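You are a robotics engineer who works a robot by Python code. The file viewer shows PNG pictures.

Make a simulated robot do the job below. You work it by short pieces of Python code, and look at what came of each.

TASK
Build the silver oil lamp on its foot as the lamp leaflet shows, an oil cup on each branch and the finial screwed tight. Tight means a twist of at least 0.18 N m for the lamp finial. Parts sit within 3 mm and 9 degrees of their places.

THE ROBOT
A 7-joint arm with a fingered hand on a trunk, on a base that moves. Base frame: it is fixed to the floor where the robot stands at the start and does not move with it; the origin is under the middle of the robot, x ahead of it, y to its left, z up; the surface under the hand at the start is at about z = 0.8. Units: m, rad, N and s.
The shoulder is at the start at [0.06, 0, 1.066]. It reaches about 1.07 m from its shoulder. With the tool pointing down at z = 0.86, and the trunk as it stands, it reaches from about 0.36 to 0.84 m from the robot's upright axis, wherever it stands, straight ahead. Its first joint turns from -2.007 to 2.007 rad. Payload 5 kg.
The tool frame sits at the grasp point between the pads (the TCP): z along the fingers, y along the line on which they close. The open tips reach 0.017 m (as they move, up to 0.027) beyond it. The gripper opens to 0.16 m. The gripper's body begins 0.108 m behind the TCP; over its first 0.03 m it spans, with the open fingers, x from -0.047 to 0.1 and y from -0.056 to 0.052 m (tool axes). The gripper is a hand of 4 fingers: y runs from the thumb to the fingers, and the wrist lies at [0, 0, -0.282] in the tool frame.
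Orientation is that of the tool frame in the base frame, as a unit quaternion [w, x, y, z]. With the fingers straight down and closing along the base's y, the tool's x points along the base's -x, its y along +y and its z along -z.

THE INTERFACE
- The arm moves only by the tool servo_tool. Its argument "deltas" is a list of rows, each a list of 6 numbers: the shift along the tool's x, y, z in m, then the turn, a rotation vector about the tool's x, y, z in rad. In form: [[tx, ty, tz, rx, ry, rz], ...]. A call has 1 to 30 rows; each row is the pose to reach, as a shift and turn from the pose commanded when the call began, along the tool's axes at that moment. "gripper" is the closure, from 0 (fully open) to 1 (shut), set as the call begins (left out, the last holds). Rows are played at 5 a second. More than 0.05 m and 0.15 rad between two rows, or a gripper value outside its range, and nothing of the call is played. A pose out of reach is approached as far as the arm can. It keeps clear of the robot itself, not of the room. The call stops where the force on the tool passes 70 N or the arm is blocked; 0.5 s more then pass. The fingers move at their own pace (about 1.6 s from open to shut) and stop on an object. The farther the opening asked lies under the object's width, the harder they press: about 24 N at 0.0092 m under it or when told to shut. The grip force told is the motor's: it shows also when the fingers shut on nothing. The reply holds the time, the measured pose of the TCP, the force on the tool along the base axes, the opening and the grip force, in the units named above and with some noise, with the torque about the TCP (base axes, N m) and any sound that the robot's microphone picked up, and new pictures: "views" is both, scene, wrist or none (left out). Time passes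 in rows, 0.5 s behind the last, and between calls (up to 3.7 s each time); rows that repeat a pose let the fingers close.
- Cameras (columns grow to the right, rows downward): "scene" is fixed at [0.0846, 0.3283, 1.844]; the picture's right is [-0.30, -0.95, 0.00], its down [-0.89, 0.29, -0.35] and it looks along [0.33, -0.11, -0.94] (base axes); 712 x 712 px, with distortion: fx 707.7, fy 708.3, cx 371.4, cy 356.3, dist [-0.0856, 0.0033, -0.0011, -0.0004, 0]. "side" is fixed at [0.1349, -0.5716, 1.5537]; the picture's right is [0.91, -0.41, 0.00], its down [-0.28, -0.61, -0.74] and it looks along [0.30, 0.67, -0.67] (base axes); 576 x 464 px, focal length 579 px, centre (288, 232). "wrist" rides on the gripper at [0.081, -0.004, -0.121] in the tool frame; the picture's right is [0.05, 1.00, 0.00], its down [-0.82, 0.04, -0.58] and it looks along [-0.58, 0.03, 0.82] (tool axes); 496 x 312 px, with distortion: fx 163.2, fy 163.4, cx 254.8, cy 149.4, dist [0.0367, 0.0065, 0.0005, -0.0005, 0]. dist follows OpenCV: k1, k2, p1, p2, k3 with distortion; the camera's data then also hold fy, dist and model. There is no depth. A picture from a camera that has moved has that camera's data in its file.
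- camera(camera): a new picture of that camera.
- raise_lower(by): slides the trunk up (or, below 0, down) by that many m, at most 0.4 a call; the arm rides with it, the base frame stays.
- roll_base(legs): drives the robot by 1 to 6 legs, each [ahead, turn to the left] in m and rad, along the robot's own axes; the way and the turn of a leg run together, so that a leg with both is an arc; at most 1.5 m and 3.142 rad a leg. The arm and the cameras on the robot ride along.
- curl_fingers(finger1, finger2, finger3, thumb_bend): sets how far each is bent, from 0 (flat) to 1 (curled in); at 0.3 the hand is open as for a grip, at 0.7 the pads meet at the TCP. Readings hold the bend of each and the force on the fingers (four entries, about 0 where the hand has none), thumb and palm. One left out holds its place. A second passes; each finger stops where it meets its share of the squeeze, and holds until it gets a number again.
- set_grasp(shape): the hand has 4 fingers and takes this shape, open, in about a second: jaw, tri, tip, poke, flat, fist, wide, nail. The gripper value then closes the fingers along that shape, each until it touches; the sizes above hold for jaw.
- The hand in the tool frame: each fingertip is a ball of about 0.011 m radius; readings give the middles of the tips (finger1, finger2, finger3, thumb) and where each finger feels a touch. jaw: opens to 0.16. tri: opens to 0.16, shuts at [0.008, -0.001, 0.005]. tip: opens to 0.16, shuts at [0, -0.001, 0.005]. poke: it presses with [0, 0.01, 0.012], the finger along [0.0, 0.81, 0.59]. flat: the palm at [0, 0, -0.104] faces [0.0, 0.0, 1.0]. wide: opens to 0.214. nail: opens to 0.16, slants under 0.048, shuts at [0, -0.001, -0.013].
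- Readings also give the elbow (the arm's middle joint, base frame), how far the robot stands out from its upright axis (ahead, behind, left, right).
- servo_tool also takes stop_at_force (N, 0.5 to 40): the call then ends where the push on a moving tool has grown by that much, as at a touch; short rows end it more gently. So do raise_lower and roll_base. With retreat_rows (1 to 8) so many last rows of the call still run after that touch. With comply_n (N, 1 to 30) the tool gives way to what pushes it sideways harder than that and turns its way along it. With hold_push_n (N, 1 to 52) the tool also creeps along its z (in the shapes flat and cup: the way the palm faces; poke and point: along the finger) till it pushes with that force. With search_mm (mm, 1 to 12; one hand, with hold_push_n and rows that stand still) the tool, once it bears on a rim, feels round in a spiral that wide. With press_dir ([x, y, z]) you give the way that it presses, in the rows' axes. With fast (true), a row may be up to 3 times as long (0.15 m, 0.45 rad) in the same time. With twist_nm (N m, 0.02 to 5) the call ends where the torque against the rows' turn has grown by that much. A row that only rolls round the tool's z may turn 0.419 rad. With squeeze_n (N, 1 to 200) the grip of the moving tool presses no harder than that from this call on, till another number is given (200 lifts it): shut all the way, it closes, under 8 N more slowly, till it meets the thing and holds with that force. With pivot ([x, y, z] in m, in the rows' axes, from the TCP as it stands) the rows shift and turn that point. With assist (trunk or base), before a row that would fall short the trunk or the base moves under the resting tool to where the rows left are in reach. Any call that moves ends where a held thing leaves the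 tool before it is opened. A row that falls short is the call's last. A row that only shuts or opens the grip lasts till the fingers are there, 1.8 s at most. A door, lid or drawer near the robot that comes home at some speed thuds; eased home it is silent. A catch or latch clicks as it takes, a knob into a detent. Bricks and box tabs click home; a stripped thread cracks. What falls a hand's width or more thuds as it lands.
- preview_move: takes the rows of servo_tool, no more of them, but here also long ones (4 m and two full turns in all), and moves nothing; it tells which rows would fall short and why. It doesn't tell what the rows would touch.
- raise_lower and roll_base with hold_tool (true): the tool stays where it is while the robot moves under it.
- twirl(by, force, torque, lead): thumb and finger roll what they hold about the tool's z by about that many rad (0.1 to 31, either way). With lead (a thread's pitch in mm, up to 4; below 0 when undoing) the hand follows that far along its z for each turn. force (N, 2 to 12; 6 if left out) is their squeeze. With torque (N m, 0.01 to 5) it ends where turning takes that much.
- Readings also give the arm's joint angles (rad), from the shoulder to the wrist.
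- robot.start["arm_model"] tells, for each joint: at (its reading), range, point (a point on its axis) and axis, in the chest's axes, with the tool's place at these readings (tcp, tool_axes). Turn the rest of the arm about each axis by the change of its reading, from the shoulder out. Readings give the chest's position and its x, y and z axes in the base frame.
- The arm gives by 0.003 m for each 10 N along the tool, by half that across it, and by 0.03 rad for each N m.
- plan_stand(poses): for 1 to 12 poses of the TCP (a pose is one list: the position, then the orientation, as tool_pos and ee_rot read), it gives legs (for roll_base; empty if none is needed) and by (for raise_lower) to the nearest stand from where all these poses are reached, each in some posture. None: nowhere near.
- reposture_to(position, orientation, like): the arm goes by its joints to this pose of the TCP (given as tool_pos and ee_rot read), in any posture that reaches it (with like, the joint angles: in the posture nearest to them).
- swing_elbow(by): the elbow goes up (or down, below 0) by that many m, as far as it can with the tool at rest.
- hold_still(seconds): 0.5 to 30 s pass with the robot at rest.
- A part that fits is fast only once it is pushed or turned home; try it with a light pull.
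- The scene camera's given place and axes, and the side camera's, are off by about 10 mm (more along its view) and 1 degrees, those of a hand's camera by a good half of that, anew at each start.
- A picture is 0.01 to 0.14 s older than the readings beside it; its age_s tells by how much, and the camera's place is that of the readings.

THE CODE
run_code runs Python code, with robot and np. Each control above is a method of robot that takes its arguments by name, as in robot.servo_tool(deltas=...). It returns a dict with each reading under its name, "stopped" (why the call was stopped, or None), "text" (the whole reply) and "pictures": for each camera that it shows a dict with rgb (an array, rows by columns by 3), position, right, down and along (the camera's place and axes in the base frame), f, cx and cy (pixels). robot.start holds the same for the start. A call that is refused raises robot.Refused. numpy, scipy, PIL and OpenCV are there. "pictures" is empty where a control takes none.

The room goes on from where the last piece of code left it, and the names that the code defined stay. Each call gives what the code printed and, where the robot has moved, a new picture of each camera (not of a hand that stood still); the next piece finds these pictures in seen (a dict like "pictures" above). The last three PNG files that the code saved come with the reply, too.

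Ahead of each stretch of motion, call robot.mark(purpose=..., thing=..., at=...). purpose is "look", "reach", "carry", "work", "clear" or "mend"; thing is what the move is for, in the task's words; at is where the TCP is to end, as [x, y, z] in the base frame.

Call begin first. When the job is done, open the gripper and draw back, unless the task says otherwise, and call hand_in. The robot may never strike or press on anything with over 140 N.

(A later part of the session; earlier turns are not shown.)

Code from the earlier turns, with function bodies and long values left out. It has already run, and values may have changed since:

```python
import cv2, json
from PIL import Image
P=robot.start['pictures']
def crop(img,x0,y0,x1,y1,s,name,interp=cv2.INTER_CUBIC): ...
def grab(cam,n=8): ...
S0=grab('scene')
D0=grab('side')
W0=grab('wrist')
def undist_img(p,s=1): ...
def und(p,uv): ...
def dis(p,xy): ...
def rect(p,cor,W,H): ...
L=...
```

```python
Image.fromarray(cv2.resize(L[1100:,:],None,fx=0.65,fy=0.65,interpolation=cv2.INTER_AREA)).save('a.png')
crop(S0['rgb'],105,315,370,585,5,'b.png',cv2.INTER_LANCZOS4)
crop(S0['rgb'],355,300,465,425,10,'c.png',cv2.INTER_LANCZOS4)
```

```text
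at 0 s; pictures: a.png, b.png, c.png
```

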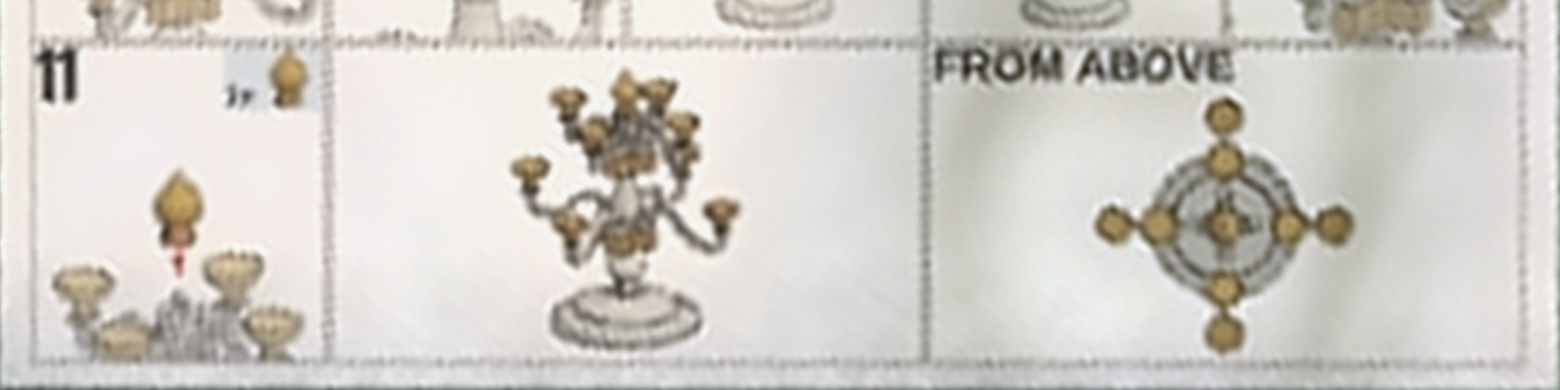

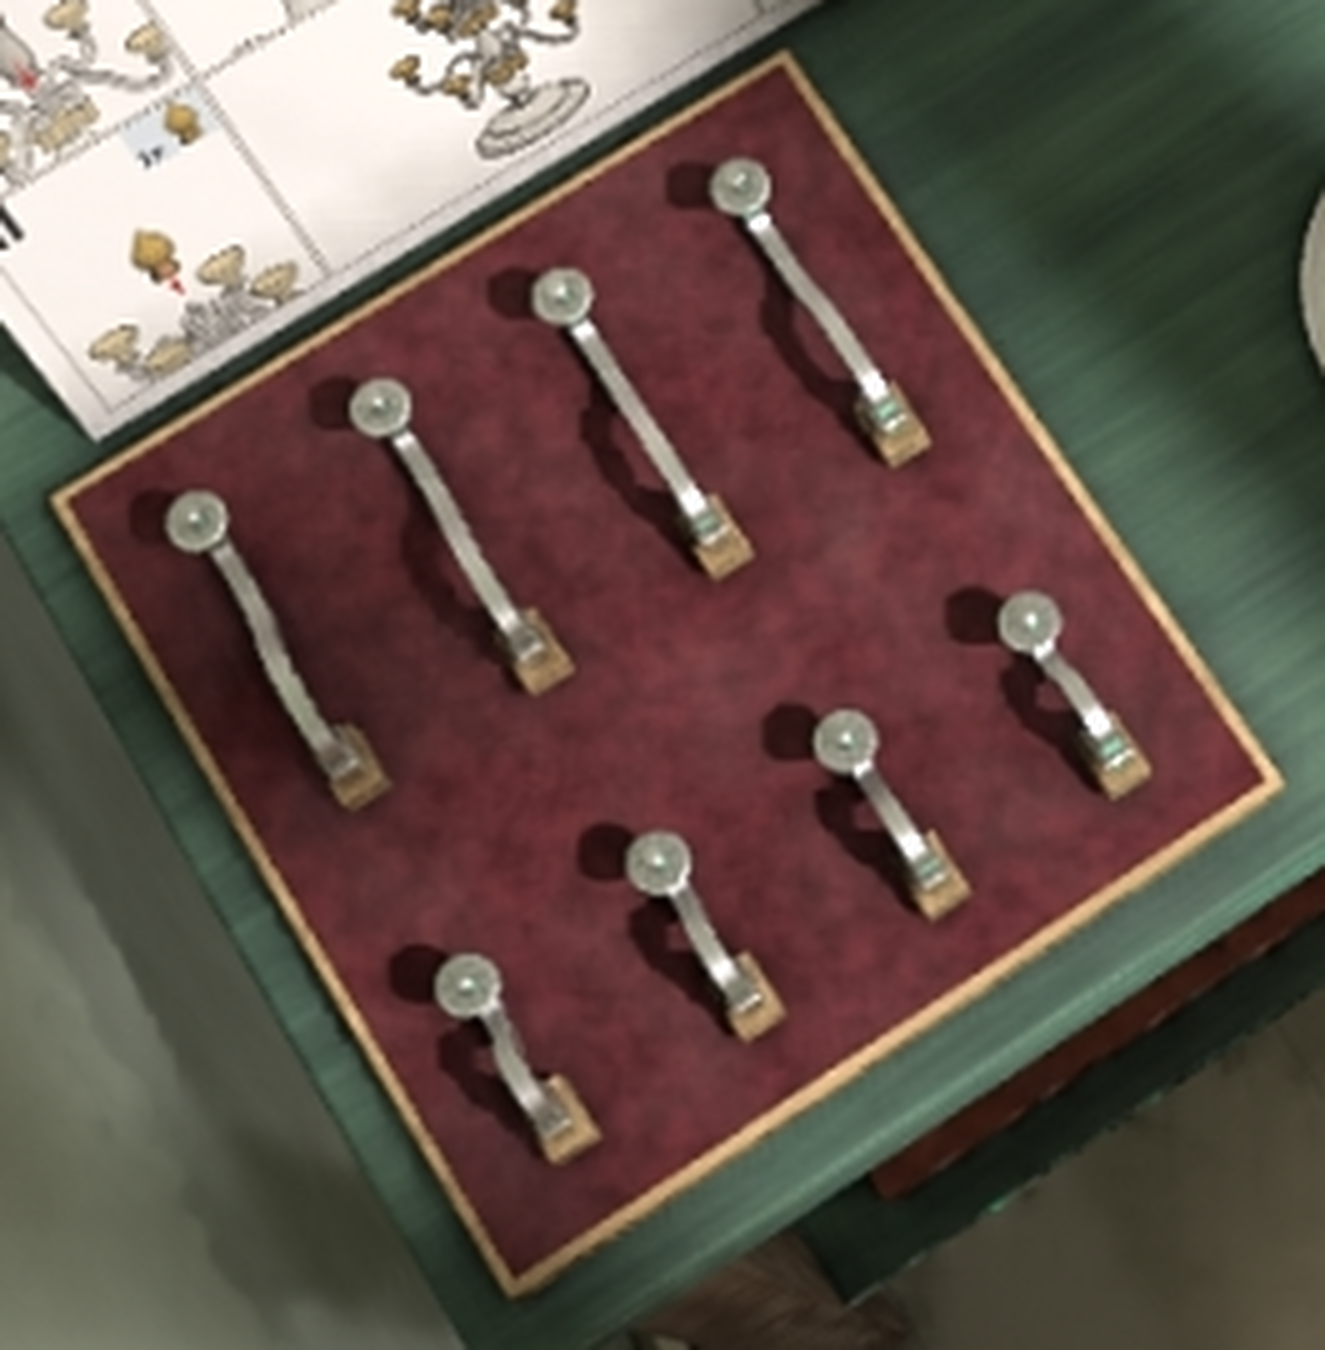

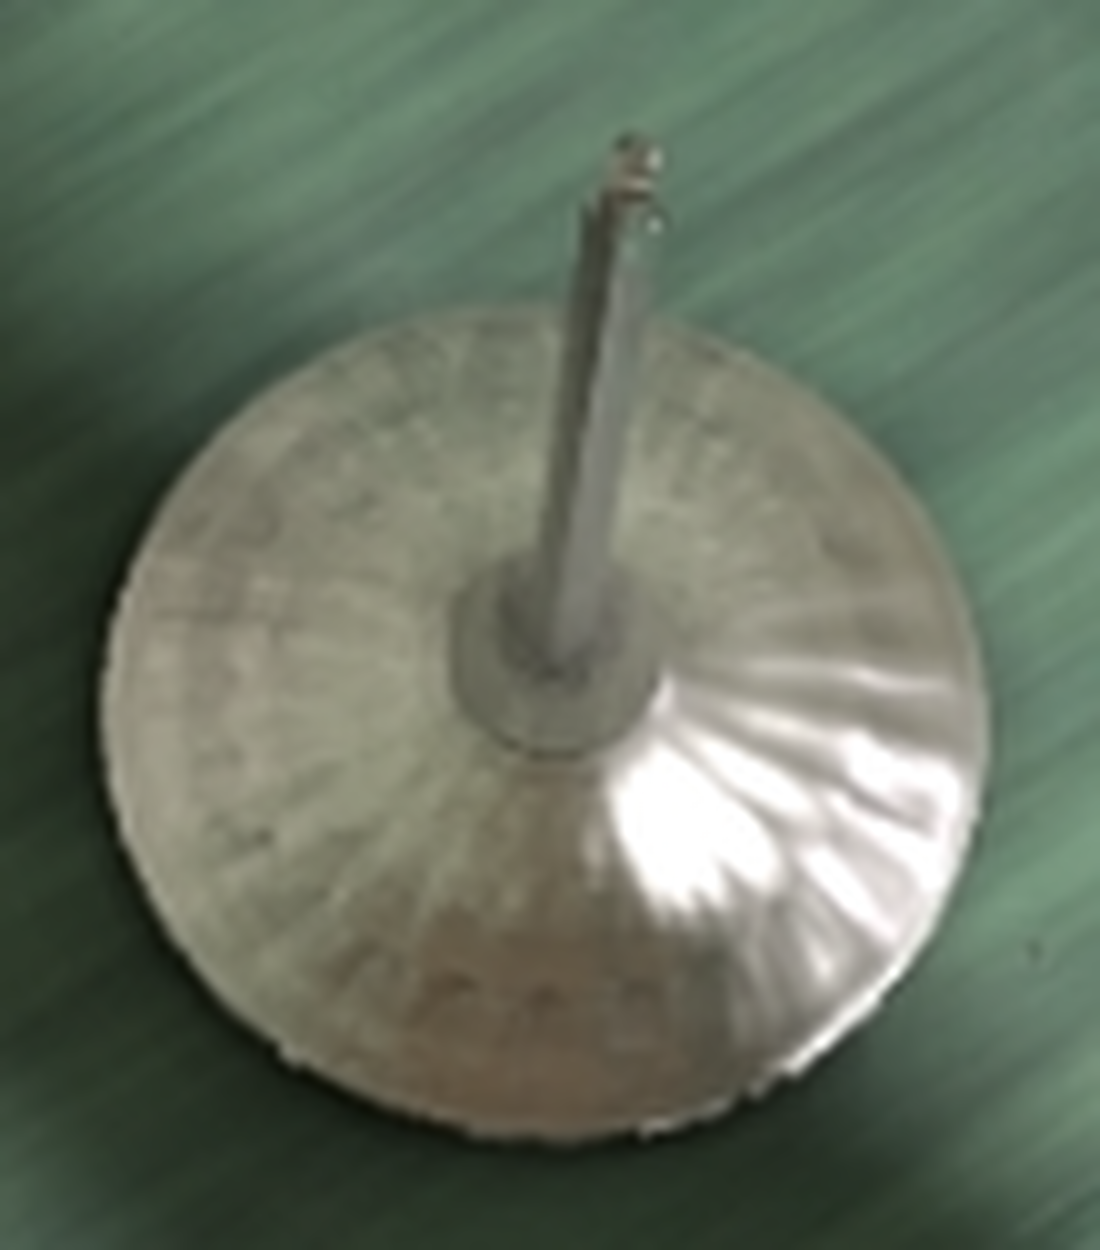

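```python
from scipy.spatial.transform import Rotation as Rot
from scipy.optimize import least_squares
np.set_printoptions(precision=4,suppress=True,linewidth=160)
def px(c,X,Y): return np.array([c[0]+(X+.5)/c[2]-.5,c[1]+(Y+.5)/c[2]-.5])
class Cam:
    def __init__(s,p,d=np.zeros(6)):
        R=np.array([p['right'],p['down'],p['along']],float).T
        U,_,V=np.linalg.svd(R); R=U@V
        s.R=R@Rot.from_rotvec(d[3:]).as_matrix(); s.t=np.array(p['position'])+R@d[:3]
        s.f=np.array([p['f'],p.get('fy',p['f'])]); s.c=np.array([p['cx'],p['cy']]); s.d=np.array(p.get('dist',np.zeros(5)),float); s.p=p
    def proj(s,X):
        X=np.asarray(X,float); q=(X-s.t)@s.R; x=q[...,0]/q[...,2]; y=q[...,1]/q[...,2]; d=s.d
        r2=x*x+y*y; k=1+d[0]*r2+d[1]*r2**2
        return np.stack([x*k+2*d[2]*x*y+d[3]*(r2+2*x*x),y*k+d[2]*(r2+2*y*y)+2*d[3]*x*y],-1)*s.f+s.c
    def ray(s,uv):
        K=np.array([[s.f[0],0,s.c[0]],[0,s.f[1],s.c[1]],[0,0,1]])
        n=cv2.undistortPointsIter(np.array(uv,float).reshape(-1,1,2),K,s.d,None,None,(3,50,1e-10)).reshape(2)
        v=s.R@np.r_[n,1]; return v/np.linalg.norm(v)
    def onz(s,uv,z):
        v=s.ray(uv); return s.t+v*(z-s.t[2])/v[2]
def tri(obs):
    A=np.zeros((3,3)); b=np.zeros(3)
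    for c,uv in obs:
        v=c.ray(uv); M=np.eye(3)-np.outer(v,v); A+=M; b+=M@c.t
    X=np.linalg.solve(A,b)
    r=least_squares(lambda X:np.concatenate([c.proj(X)-uv for c,uv in obs]),X)
    return r.x,r.fun
a=(410,130,6); b=(270,230,5); c=(105,315,5); d=(100,110,7); e=(355,300,10)
PT={}
for n,s_,d_ in [('pm1',(80,588),(645,87)),('pm2',(803,157),(1282,527)),('pm3',(712,1378),(47,490)),
 ('c1',(1142,637),(816,744)),('c2',(970,750),(650,605)),('c3',(794,866),(496,479)),('c4',(610,984),(353,361)),('c5',(1288,802),(673,868)),('c6',(1117,917),(506,720)),('c7',(937,1036),(354,582)),('c8',(754,1159),(213,458)),
 ('ball',(436,803),(451,192)),('vase',(671,279),(987,278)),('cyl',(755,262),(1078,403)),('hubA',(497,568),(723,285)),('hubB',(954,466),(949,600)),('fin',(714,686),(622,368)),('peg',(274,610),(654,181))]:
    PT[n]=(px(a,*s_),px(b,*d_))
for n,s_,d_ in [('rm1',(787,50),(1308,415)),('rm2',(50,495),(803,68)),('rm3',(510,1297),(55,390)),('rm4',(1284,782),(515,822)),
 ('L1',(740,186),(1118,338)),('L2',(562,296),(988,246)),('L3',(380,407),(868,161)),('L4',(196,521),(755,82)),('S1',(1029,622),(655,553)),('S2',(845,741),(535,452)),('S3',(658,862),(421,357)),('S4',(467,985),(308,268))]:
    PT[n]=(px(c,*s_),px(d,*d_))
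PT['tip']=(px(e,636,152),px(d,1080,298)); PT['foot']=(px(e,555,650),px(d,1116,905))
CS=Cam(S0); CD=Cam(D0)
for n,(u,v) in PT.items():
    print(n,*tri([(CS,u),(CD,v)]))
crop(W0['rgb'],0,0,496,312,3,'a.png',cv2.INTER_LANCZOS4)
crop(S0['rgb'],320,60,510,230,7,'b.png',cv2.INTER_LANCZOS4)
crop(D0['rgb'],310,0,440,175,7,'c.png',cv2.INTER_LANCZOS4)
```

```text
pm1 [0.646  0.0577 0.8002] [-0.0079 -0.0501 -0.0474  0.0304]
pm2 [ 0.7259 -0.1994  0.7945] [-0.1054 -0.9649 -0.7195  0.5041]
pm3 [ 0.369  -0.0229  0.7991] [ 0.4875  1.789   1.7199 -0.863 ]
c1 [ 0.5319 -0.2157  0.8164] [ 0.2255  1.2291  0.9492 -0.573 ]
c2 [ 0.5131 -0.154   0.8183] [ 0.2173  1.1114  0.9143 -0.5396]
c3 [ 0.4941 -0.093   0.8198] [ 0.2465  1.1898  1.0399 -0.6   ]
c4 [ 0.4756 -0.0315  0.8214] [ 0.3     1.3764  1.2757 -0.7202]
c5 [ 0.4716 -0.2331  0.8162] [ 0.3774  1.7777  1.3715 -0.7817]
c6 [ 0.4527 -0.1717  0.8184] [ 0.4317  1.9267  1.5849 -0.8825]
c7 [ 0.4346 -0.1099  0.8201] [ 0.4347  1.8499  1.6192 -0.8817]
c8 [ 0.4161 -0.049   0.8213] [ 0.4664  1.8995  1.7641 -0.9391]
ball [0.5289 0.0021 0.8475] [ 0.216   1.1322  1.0619 -0.6353]
vase [ 0.6571 -0.1143  0.8611] [-0.0268 -0.2132 -0.1731  0.1178]
cyl [ 0.6715 -0.1521  0.833 ] [-0.0172 -0.139  -0.109   0.0743]
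hubA [ 0.6071 -0.0507  0.8173] [ 0.0703  0.435   0.3813 -0.2421]
hubB [ 0.6002 -0.1883  0.8144] [ 0.1317  0.8488  0.6603 -0.4222]
fin [ 0.5427 -0.0845  0.8413] [ 0.1448  0.7998  0.6931 -0.4221]
peg [0.6193 0.0099 0.8062] [ 0.0385  0.2355  0.2163 -0.1372]
rm1 [0.5526 0.3615 0.8072] [ 0.0752  0.3655  0.4409 -0.2575]
rm2 [0.4768 0.6147 0.8106] [ 0.2101  0.8881  1.2739 -0.6897]
rm3 [0.2044 0.5346 0.8078] [ 0.4722  1.4298  2.1209 -0.8807]
rm4 [0.2793 0.2808 0.8059] [ 0.5291  1.7057  2.1187 -0.9572]
L1 [0.5002 0.3856 0.8361] [ 0.1088  0.494   0.6193 -0.3493]
L2 [0.4811 0.4457 0.8384] [ 0.1365  0.5981  0.7839 -0.4337]
L3 [0.4631 0.5059 0.8394] [ 0.1566  0.6649  0.9091 -0.4937]
L4 [0.4451 0.5661 0.8396] [ 0.1604  0.6616  0.942  -0.502 ]
S1 [0.3409 0.339  0.8387] [ 0.3808  1.3604  1.7421 -0.8477]
S2 [0.3232 0.3992 0.839 ] [ 0.376   1.3133  1.7586 -0.8387]
S3 [0.3054 0.4593 0.8395] [ 0.385   1.3175  1.8414 -0.8609]
S4 [0.287  0.5196 0.8403] [ 0.4896  1.645   2.3962 -1.0978]
tip [0.4082 0.1622 1.0182] [ 0.3691  1.6815  1.9144 -1.0788]
foot [0.4098 0.162  0.8251] [ 0.354   1.4058  1.5513 -0.8124]
at 0 s; pictures: a.png, b.png, c.png
```

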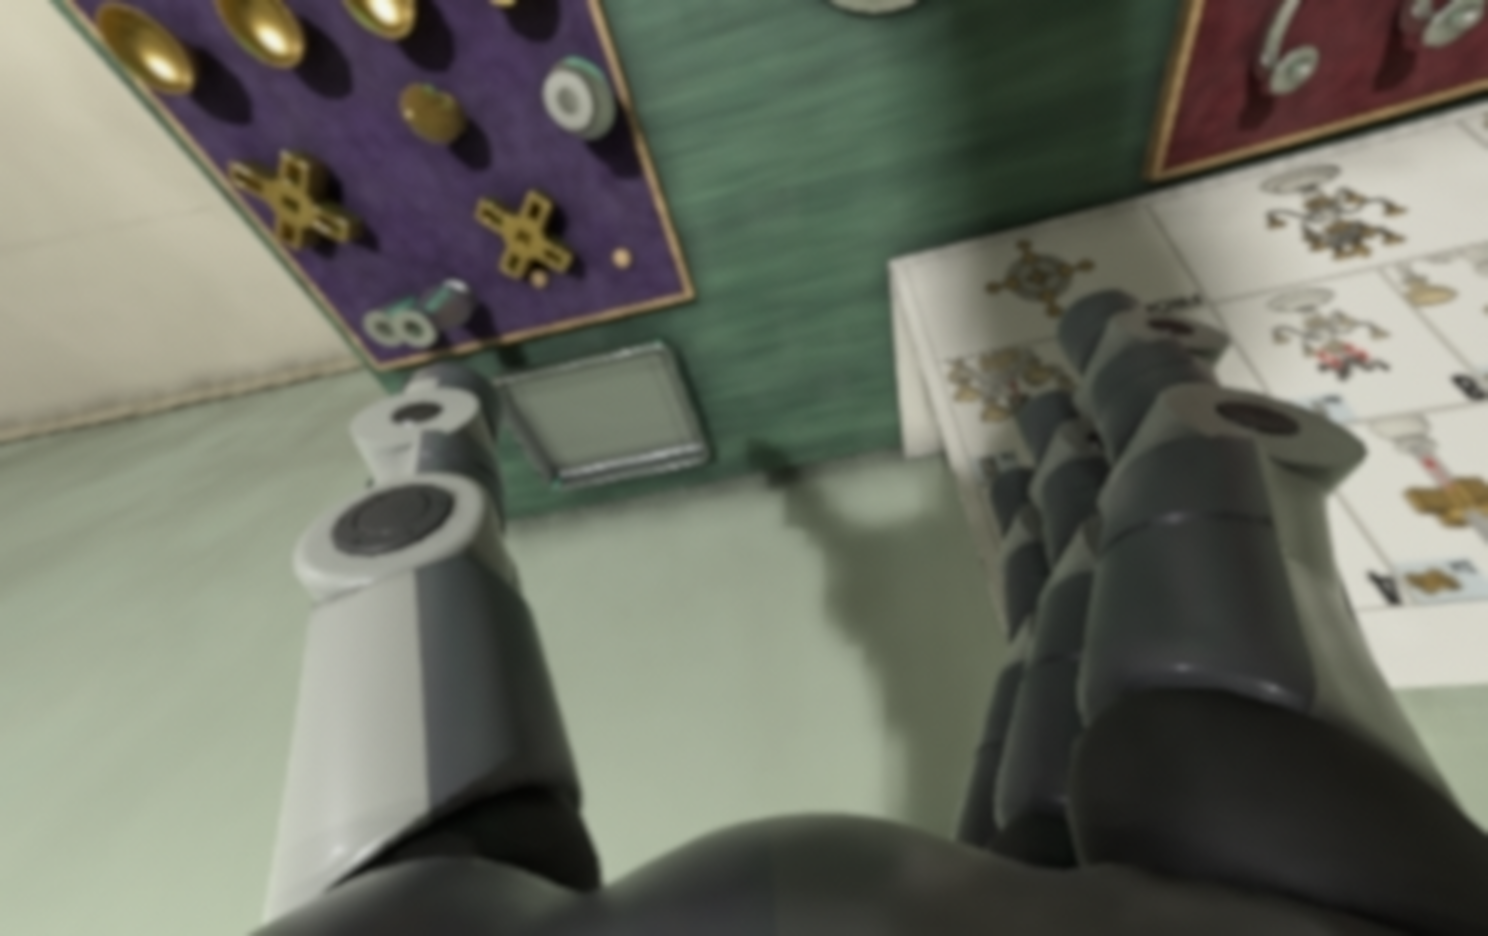

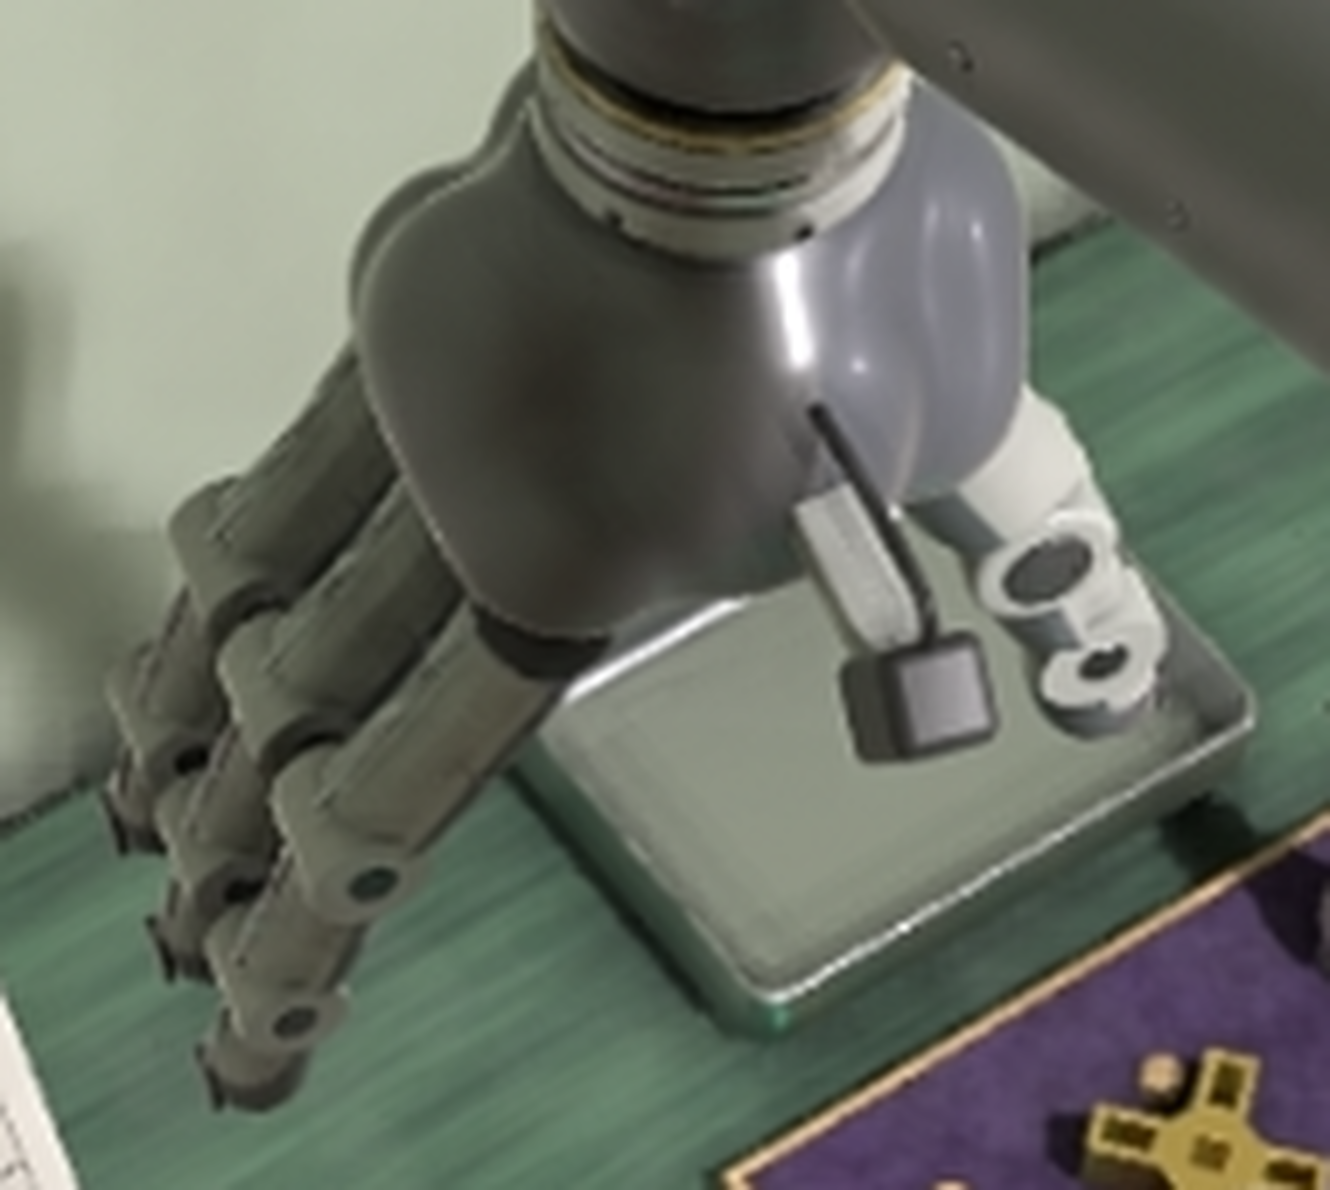

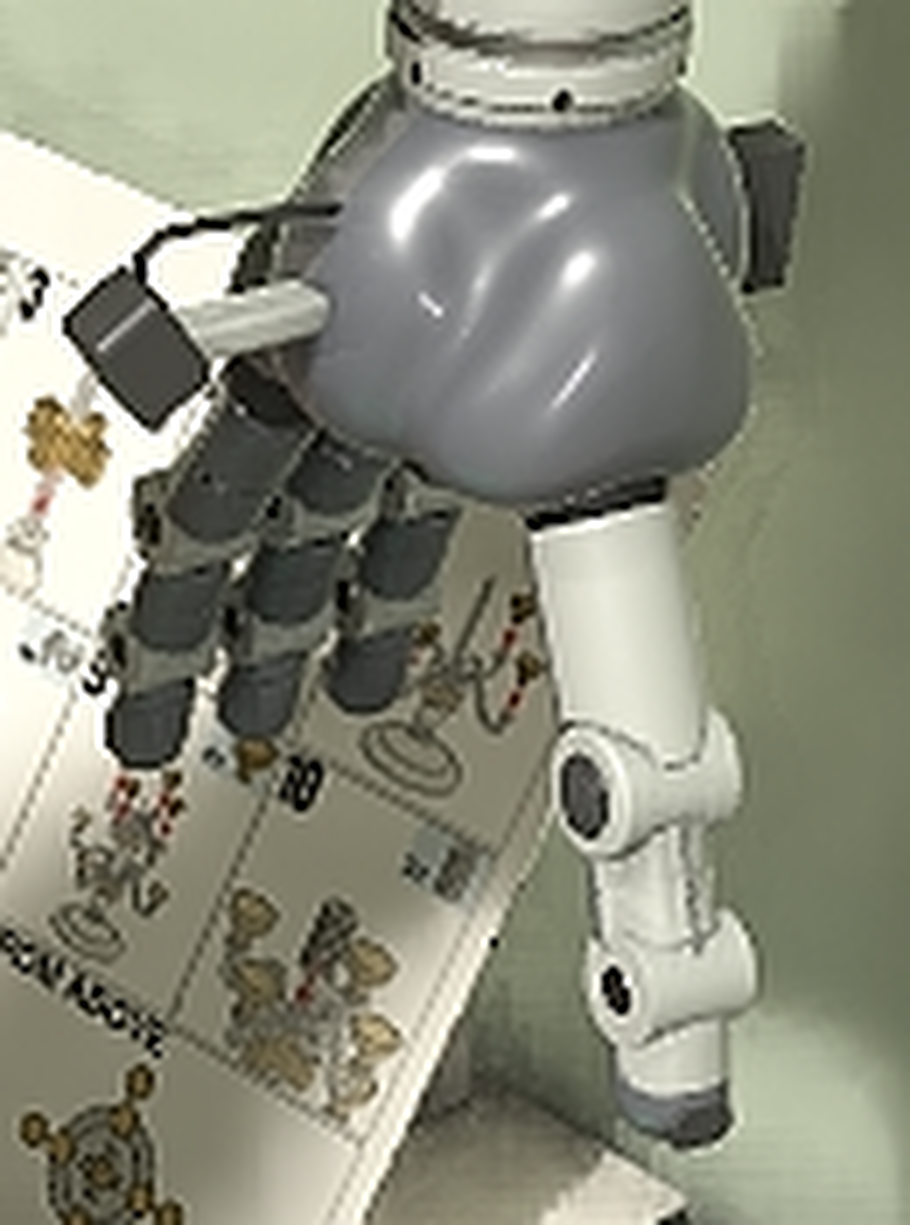

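```python
rs=[robot.camera(camera='wrist') for i in range(6)]
print(rs[0].keys()); print(rs[0]['text'])
for r in rs:
    p=r['pictures']['wrist']; print(p['position'],p['along'],p['rgb'].mean(),p['age_s'], r.get('tool_pos'), r.get('ee_rot'))
im=[r['pictures']['wrist']['rgb'] for r in rs]
print([np.abs(im[0].astype(float)-i).mean() for i in im])
Image.fromarray(np.vstack([np.hstack(im[:3]),np.hstack(im[3:])])).save('a.png')
```

```text
dict_keys(['stopped', 'text', 'taken', 'pictures'])
taken
[0.5107 0.0915 1.1831] [ 0.5765  0.0311 -0.8165] 115.85587692996967 0.043 None None
[0.5107 0.0915 1.1831] [ 0.5765  0.0311 -0.8165] 105.14248819616763 0.043 None None
[0.5107 0.0915 1.1831] [ 0.5765  0.0311 -0.8165] 102.5092039736697 0.043 None None
[0.5107 0.0915 1.1831] [ 0.5765  0.0311 -0.8165] 100.53411049076372 0.043 None None
[0.5107 0.0915 1.1831] [ 0.5765  0.0311 -0.8165] 102.5867667838434 0.043 None None
[0.5107 0.0915 1.1831] [ 0.5765  0.0311 -0.8165] 111.34124276261373 0.043 None None
[np.float64(0.0), np.float64(10.713578284394817), np.float64(13.34675049972429), np.float64(15.32179228701406), np.float64(13.269183381582575), np.float64(4.522797766749379)]
at 0 s; pictures: a.png
```

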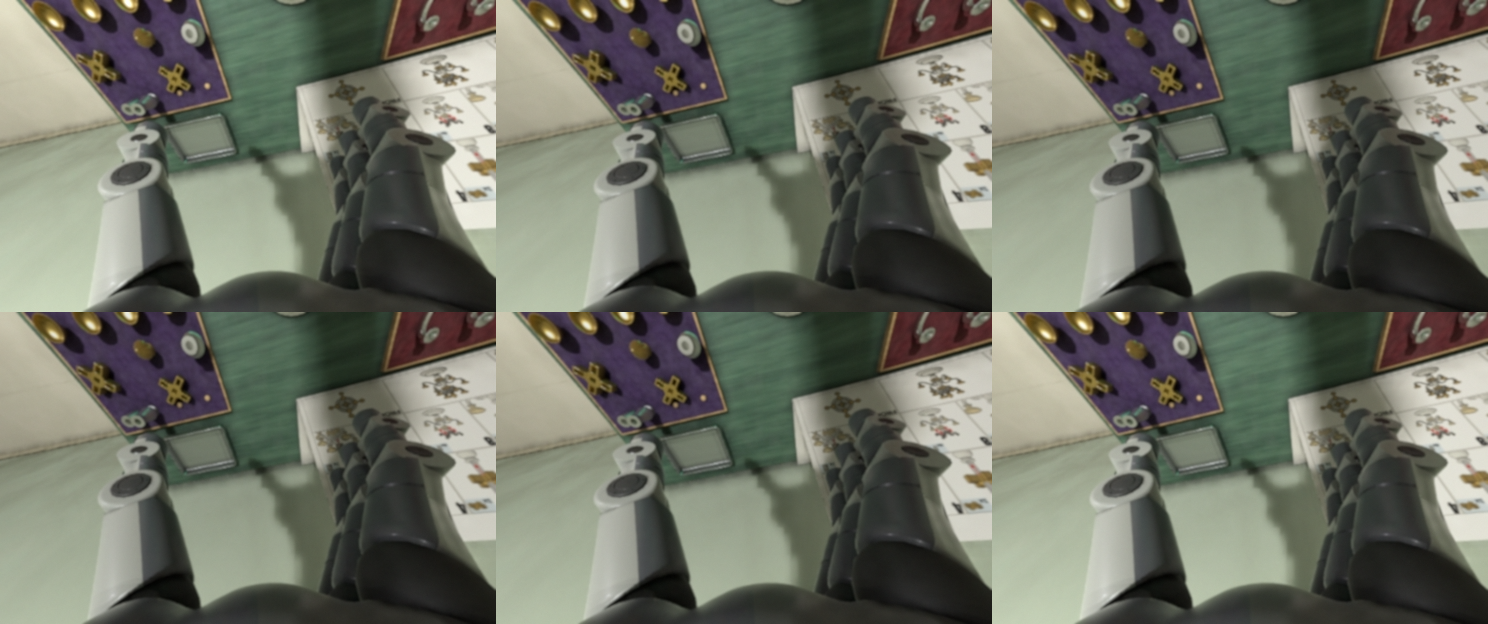

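```python
def qR(q): return Rot.from_quat([q[1],q[2],q[3],q[0]]).as_matrix()
st=robot.start
print(st['tool_pos'],st['ee_rot'])
T0=(np.array(st['tool_pos']),qR(st['ee_rot']))
VIEW={'S':('S',S0),'D':('D',D0),'W0':('W',W0)}
OBS=[] # (view, point, uv, sigma)
for n,(u,v) in PT.items():
    sg=0.6 if n[:2] in('pm','rm') or n in('fin','tip','foot') else 0.3
    if n=='L4' or n=='L1' or n=='S4': sg=0.5
    OBS+= [('S',n,u,sg),('D',n,v,sg)]
w=(0,0,3)
for n,xy,sg in [('pm1',(693,297),.7),('pm2',(375,368),.7),('rm1',(1152,180),.7),('hubA',(524,236),.4),('hubB',(292,204),.4),('peg',(621,258),.4),('ball',(568,100),.4),('vase',(414,328),.4),('cyl',(383,328),.4),('L1',(1295,70),.6),
  ('h0_tp',(393,519),.8),('h0_td',(417,412),.5),('h0_fp',(1259,418),.8),('h0_fd',(1173,329),.6)]:
    OBS.append(('W0',n,px(w,*xy),sg))
for n,xy in [('h0_tp',(1048,572)),('h0_td',(1103,661)),('h0_fp',(373,883)),('h0_fd',(294,1020))]: OBS.append(('S',n,px((320,60,7),*xy),.3))
for n,xy,sg in [('h0_tp',(584,797),.3),('h0_td',(615,990),.3),('h0_fp',(146,512),.8),('h0_fd',(112,645),1.5)]: OBS.append(('D',n,px((310,0,7),*xy),sg))
KNOWN=[] # (view, X, uv, sigma)
for X,xy in zip(st['fingertips'],[(148,728),(256,700),(366,672),(678,1103)]):
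    KNOWN.append(('D',T0[0]+T0[1]@np.array(X),px((310,0,7),*xy),1.2))
def extra0(X):
    r=[]
    for grp,sg in [(['c%d'%i for i in range(1,9)],3e-4),(['L1','L2','L3','L4'],3e-4),(['S1','S2','S3','S4'],3e-4),(['pm1','pm2','pm3','rm1','rm2','rm3','rm4'],8e-4),(['hubA','hubB'],3e-4)]:
        z=np.array([X[g][2] for g in grp]); r+=list((z-z.mean())/sg)
    r+=list((X['tip'][:2]-X['foot'][:2])/5e-4)
    # thumb discs share tool x ; finger discs too
    t=lambda n:(X[n]-T0[0])@T0[1]
    r+=[(t('h0_tp')[0]-t('h0_td')[0])/1.5e-3,(t('h0_fp')[0]-t('h0_fd')[0])/1.5e-3]
    return r
DEL={'S':np.zeros(6),'D':np.zeros(6),'W':np.zeros(6)}
def BA(extra=extra0,verbose=True):
    global DEL,XP,CS,CD
    names=sorted({o[1] for o in OBS}); 
    cams={k:Cam(p,DEL[t]) for k,(t,p) in VIEW.items()}
    X0=[tri([(cams[o[0]],o[2]) for o in OBS if o[1]==n])[0] for n in names]
    wv=[k for k,(t,p) in VIEW.items() if t=='W']
    x0=np.r_[DEL['S'],DEL['D'],DEL['W'],np.zeros(6*len(wv)),np.ravel(X0)]
    o0=18+6*len(wv); idx={n:i for i,n in enumerate(names)}
    byv={k:[o for o in OBS if o[0]==k] for k in VIEW}
    def res(x,full=False):
        D={'S':x[:6],'D':x[6:12],'W':x[12:18]}; Xs=x[o0:].reshape(-1,3); X=dict(zip(names,Xs))
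        cams={k:Cam(p,D[t]+(x[18+6*wv.index(k):24+6*wv.index(k)] if t=='W' else 0)) for k,(t,p) in VIEW.items()}
        r=[]; info=[]
        for k,ol in byv.items():
            if not ol: continue
            e=cams[k].proj(Xs[[idx[o[1]] for o in ol]])-np.array([o[2] for o in ol])
            r+=list((e/np.array([o[3] for o in ol])[:,None]).ravel()); info+=[(k,o[1],ee) for o,ee in zip(ol,e)]
        for k,Xk,uv,sg in KNOWN:
            e=cams[k].proj(Xk)-uv; r+=list(e/sg); info.append((k,'known',e))
        r+=extra(X)
        s=np.array([.008,.008,.012,.012,.012,.012])
        r+=list(D['S']/s)+list(D['D']/s)+list(D['W']/(s*.55))
        r+=list((x[18:o0].reshape(-1,6)/np.array([3e-4]*3+[1e-3]*3)).ravel())
        return (info,X,D) if full else np.array(r)
    r=least_squares(res,x0,loss='soft_l1',f_scale=2,x_scale='jac')
    info,XP,DEL=res(r.x,True)
    cov=np.linalg.inv(r.jac.T@r.jac); sd=np.sqrt(np.diag(cov))
    CS=Cam(S0,DEL['S']); CD=Cam(D0,DEL['D'])
    if verbose:
        print('cost',r.cost,len(r.fun)-len(r.x),DEL)
        for k,n,e in info:
            if np.abs(e).max()>0.7: print('  res',k,n,e)
        for n in names: print(n,XP[n],sd[o0+3*idx[n]:o0+3*idx[n]+3])
BA()
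for n in ['h0_tp','h0_td','h0_fp','h0_fd']: print(n,(XP[n]-T0[0])@T0[1])
```

```text
[0.5933, 0.0956, 1.0634] [-0.001, 0.0, 1.0, 0.0]
cost 21.38537737035894 101 {'S': array([ 0.0018, -0.0048, -0.0054,  0.0012,  0.0093,  0.0062]), 'D': array([ 0.0103, -0.0066,  0.0104, -0.0029, -0.0037,  0.0069]), 'W': array([ 0.0001,  0.0029,  0.0002, -0.0128,  0.0029,  0.0066])}
  res D rm2 [ 0.7089 -0.0898]
  res D h0_fp [0.2393 1.2336]
  res W0 pm2 [0.756  0.0708]
  res W0 h0_tp [ 0.14   -0.8799]
  res D known [0.4809 0.8615]
  res D known [-0.3838 -1.6802]
L1 [0.5005 0.372  0.8472] [0.0025 0.0054 0.0044]
L2 [0.483  0.4325 0.8472] [0.0026 0.0058 0.0044]
L3 [0.4658 0.4928 0.8473] [0.0027 0.0063 0.0044]
L4 [0.4483 0.553  0.8472] [0.0029 0.0068 0.0044]
S1 [0.3434 0.3274 0.8486] [0.0027 0.005  0.0044]
S2 [0.3262 0.3876 0.8485] [0.0028 0.0054 0.0044]
S3 [0.3088 0.4477 0.8485] [0.003  0.0059 0.0044]
S4 [0.291  0.508  0.8485] [0.0032 0.0065 0.0044]
ball [ 0.5251 -0.0089  0.8635] [0.0026 0.0033 0.0042]
c1 [ 0.5246 -0.2228  0.8392] [0.0032 0.0036 0.0044]
c2 [ 0.5073 -0.1624  0.8392] [0.003  0.0034 0.0044]
c3 [ 0.4896 -0.1024  0.8391] [0.0028 0.0033 0.0044]
c4 [ 0.4723 -0.0417  0.8391] [0.0026 0.0032 0.0044]
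c5 [ 0.4659 -0.2395  0.8392] [0.0032 0.0036 0.0045]
c6 [ 0.4484 -0.1794  0.8393] [0.003  0.0034 0.0044]
c7 [ 0.4315 -0.1186  0.8392] [0.0028 0.0033 0.0044]
c8 [ 0.414  -0.0585  0.8392] [0.0027 0.0032 0.0044]
cyl [ 0.6614 -0.1614  0.8537] [0.0035 0.0035 0.0043]
fin [ 0.5375 -0.0944  0.8595] [0.003  0.0033 0.0044]
foot [0.4099 0.1507 0.8383] [0.0024 0.0038 0.0045]
h0_fd [0.5509 0.1806 1.0842] [0.0024 0.0039 0.0029]
h0_fp [0.5498 0.1663 1.1223] [0.0024 0.0038 0.0027]
h0_td [0.58   0.0125 1.0826] [0.0026 0.0032 0.0027]
h0_tp [0.5781 0.0294 1.1193] [0.0026 0.0032 0.0026]
hubA [ 0.6005 -0.0613  0.8356] [0.003  0.0033 0.0045]
hubB [ 0.5916 -0.1962  0.8357] [0.0033 0.0035 0.0045]
peg [ 0.6134 -0.0019  0.8235] [0.003  0.0034 0.0045]
pm1 [0.6402 0.0455 0.8173] [0.0032 0.0036 0.0046]
pm2 [ 0.7126 -0.2079  0.8177] [0.0041 0.0038 0.0046]
pm3 [ 0.3679 -0.0324  0.8174] [0.0028 0.0033 0.0046]
rm1 [0.5528 0.3477 0.8176] [0.0027 0.0052 0.0046]
rm2 [0.4802 0.6012 0.8176] [0.0032 0.0073 0.0047]
rm3 [0.2089 0.5233 0.8174] [0.0037 0.0067 0.0047]
rm4 [0.2818 0.2699 0.8176] [0.003  0.0047 0.0046]
tip [0.4099 0.1508 1.0262] [0.0023 0.0038 0.0032]
vase [ 0.6489 -0.1241  0.8792] [0.0034 0.0034 0.0041]
h0_tp [ 0.0153 -0.0662 -0.0559]
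h0_td [ 0.0134 -0.0831 -0.0192]
h0_fp [ 0.0436  0.0707 -0.0589]
h0_fd [ 0.0425  0.085  -0.0208]
at 0 s; pictures: none, as the robot has not moved
```

```python
def Rtool(psi,tilt=0):
    # psi: azimuth of tool x (deg); tilt (deg): wrist leans to the camera side
    p=np.radians(psi); x=np.array([np.cos(p),np.sin(p),0]); z=np.array([0,0,-1.]); y=np.cross(z,x)
    return np.c_[x,y,z]@Rot.from_rotvec([0,-np.radians(tilt),0]).as_matrix()
print(Rtool(180,33))
CMD=[T0[0].copy(),Rtool(180)]
LAST=st
def rows_of(poses):
    return [list(map(float,np.r_[CMD[1].T@(p-CMD[0]),Rot.from_matrix(CMD[1].T@R).as_rotvec()])) for p,R in poses]
robot.mark(purpose='reach',thing='ball spacer',at=[0.525,-0.009,0.855])
r=robot.set_grasp(shape='tip'); LAST=r; print(r['text'])
for psi in [196,151,106,16]:
    ps=[(np.array([0.525,-0.009,0.95]),Rtool(psi,33)),(np.array([0.525,-0.009,0.855]),Rtool(psi,33)),(np.array([0.41,0.15,1.08]),Rtool(psi,33)),(np.array([0.41,0.15,0.875]),Rtool(psi,33))]
    print(psi,robot.preview_move(deltas=rows_of(ps))['text'])
```

```text
[[-0.8387  0.      0.5446]
 [ 0.      1.     -0.    ]
 [-0.5446  0.     -0.8387]]
time: 0.9
tool_pos: [0.5933, 0.0956, 1.0633]
ee_rot: [-0.001, 0.0, 1.0, 0.0]
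contact_force: [0.8, 0.0, -0.1]
moment: [-0.01, -0.01, 0.01]
grip_width: 0.1597
gripper_force: 0.1
shape: tip
bend: [0.03, 0.3, 0.03, 0.25]
finger forces: [0.0, 0.0, 0.0, 0.0, 0.1, 0.1]
fingertips: [[0.0304, 0.1231, -0.0136], [-0.0001, 0.0901, 0.0074], [-0.03, 0.1228, -0.0143], [-0.0006, -0.0931, 0.0038]]
joint angles: [-0.019, 0.312, 0.201, 1.564, -0.504, 1.513, -1.784]
elbow: [0.2172, 0.0099, 1.4221]
trunk travel left (down, up): [-0.675, 0.315]
robot x, y, heading: [-0.0026, 0.0006, 0.002]
stands out: [0.647, 0.302, 0.345, 0.345]
chest position: [0.0004, -0.0001, 1.0657]
chest axes: [[1.0, 0.0, -0.0001], [0.0, 1.0, -0.0001], [0.0001, 0.0001, 1.0]]
196 would fall short: row 3, 4 (row 3: joint 4 at its end (1 is at the shoulder); short by 0.212 m and 0.0 rad; the last pose is in reach with the trunk moved by -0.15 m; with assist the robot looks for a place from which the rows are in reach)
fingertips at the last pose, as now bent (base frame): [[0.345, 0.259, 0.87], [0.389, 0.238, 0.869], [0.393, 0.273, 0.903], [0.438, 0.061, 0.871]]
151 every row is in reach
fingertips at the last pose, as now bent (base frame): [[0.441, 0.274, 0.87], [0.457, 0.227, 0.869], [0.485, 0.249, 0.903], [0.367, 0.068, 0.871]]
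106 every row is in reach
fingertips at the last pose, as now bent (base frame): [[0.519, 0.216, 0.87], [0.498, 0.171, 0.869], [0.533, 0.167, 0.903], [0.321, 0.123, 0.871]]
16 every row is in reach
fingertips at the last pose, as now bent (base frame): [[0.475, 0.041, 0.87], [0.431, 0.063, 0.869], [0.427, 0.027, 0.903], [0.382, 0.239, 0.871]]
at 1 s; pictures: scene, wrist, side
```

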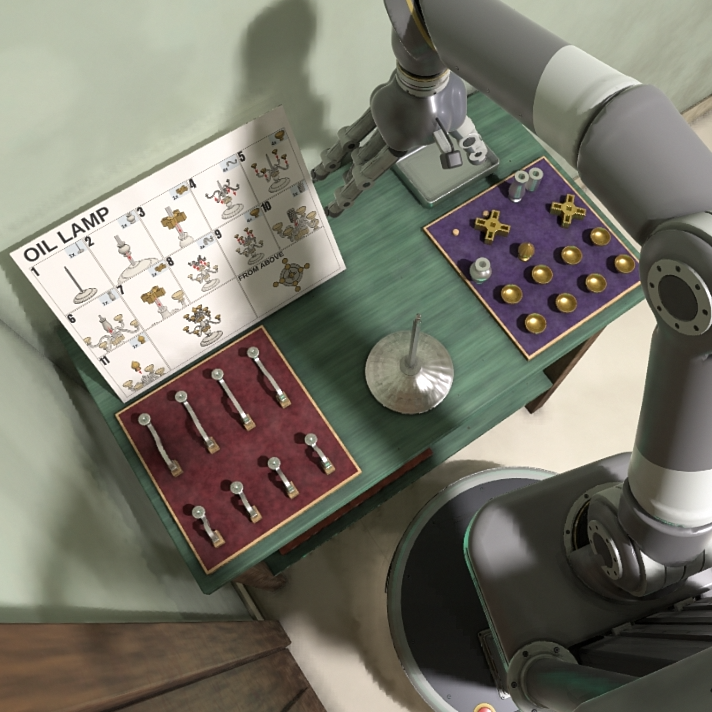

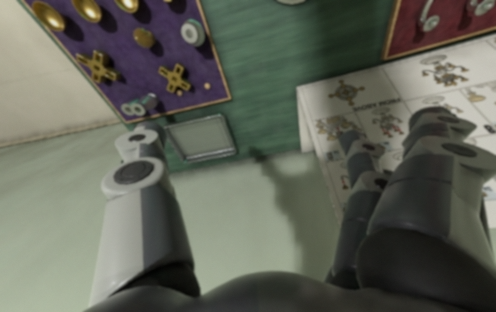

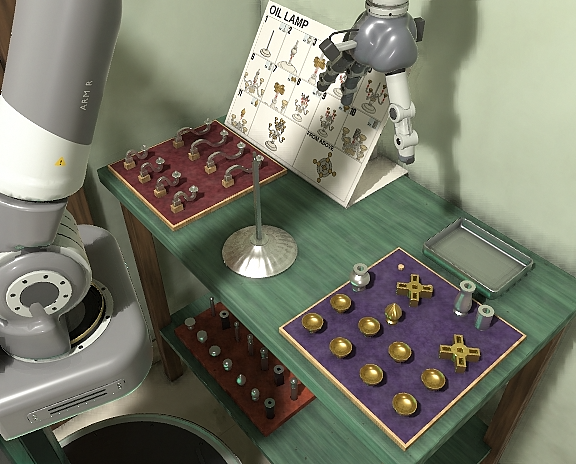

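```python
def ortho(cam,img,O,ex,ey,w,h,res=1e-4,grid=0.005,lab=True):
    # plane picture: centre O, right ex, up ey
    W=int(w/res); H=int(h/res)
    gx,gy=np.meshgrid((np.arange(W)-W/2+.5)*res,-(np.arange(H)-H/2+.5)*res)
    X=np.asarray(O)+gx[...,None]*np.asarray(ex)+gy[...,None]*np.asarray(ey)
    uv=cam.proj(X).astype(np.float32)
    o=cv2.remap(img,uv[...,0],uv[...,1],cv2.INTER_LANCZOS4)
    if grid:
        g=o.copy()
        for k in range(-60,61):
            x=int(round(W/2+k*grid/res-.5)); y=int(round(H/2-k*grid/res-.5)); col=(255,0,0) if k==0 else (0,255,255)
            cv2.line(g,(x,0),(x,H),col,1); cv2.line(g,(0,y),(W,y),col,1)
        o=cv2.addWeighted(g,.35,o,.65,0)
        if lab:
            for k in range(-60,61,2):
                x=int(round(W/2+k*grid/res)); y=int(round(H/2-k*grid/res))
                cv2.putText(o,'%d'%round(k*grid*1000),(x-8,H-4),0,.4,(255,255,0),1); cv2.putText(o,'%d'%round(k*grid*1000),(2,y+4),0,.4,(255,255,0),1)
    return o
def az(a): return np.array([np.cos(np.radians(a)),np.sin(np.radians(a)),0])
Z=np.array([0,0,1.])
def save(im,n): Image.fromarray(im).save(n)
rows=[]
for h in ['hubA','hubB']:
    rows.append(np.hstack([ortho(c,p['rgb'],XP[h],az(-29),az(61),.075,.075) for c,p in[(CS,S0),(CD,D0)]]))
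save(np.vstack(rows),'a.png')
# branch planes from the side camera
im=[ortho(CD,D0['rgb'],XP[n]-az(16.1)*.05,az(16.1),Z,.15,.08) for n in['L2','S1']]
save(np.vstack(im),'b.png')
im=[]
for n in ['ball','vase','cyl','fin','c5']:
    v=XP[n]-CD.t; a_=np.degrees(np.arctan2(v[1],v[0]))
    im.append(ortho(CD,D0['rgb'],XP[n]-Z*.025,az(a_-90),Z,.045,.11,res=1.4e-4))
save(np.hstack(im),'c.png')
```

```text
at 1 s; pictures: a.png, b.png, c.png
```

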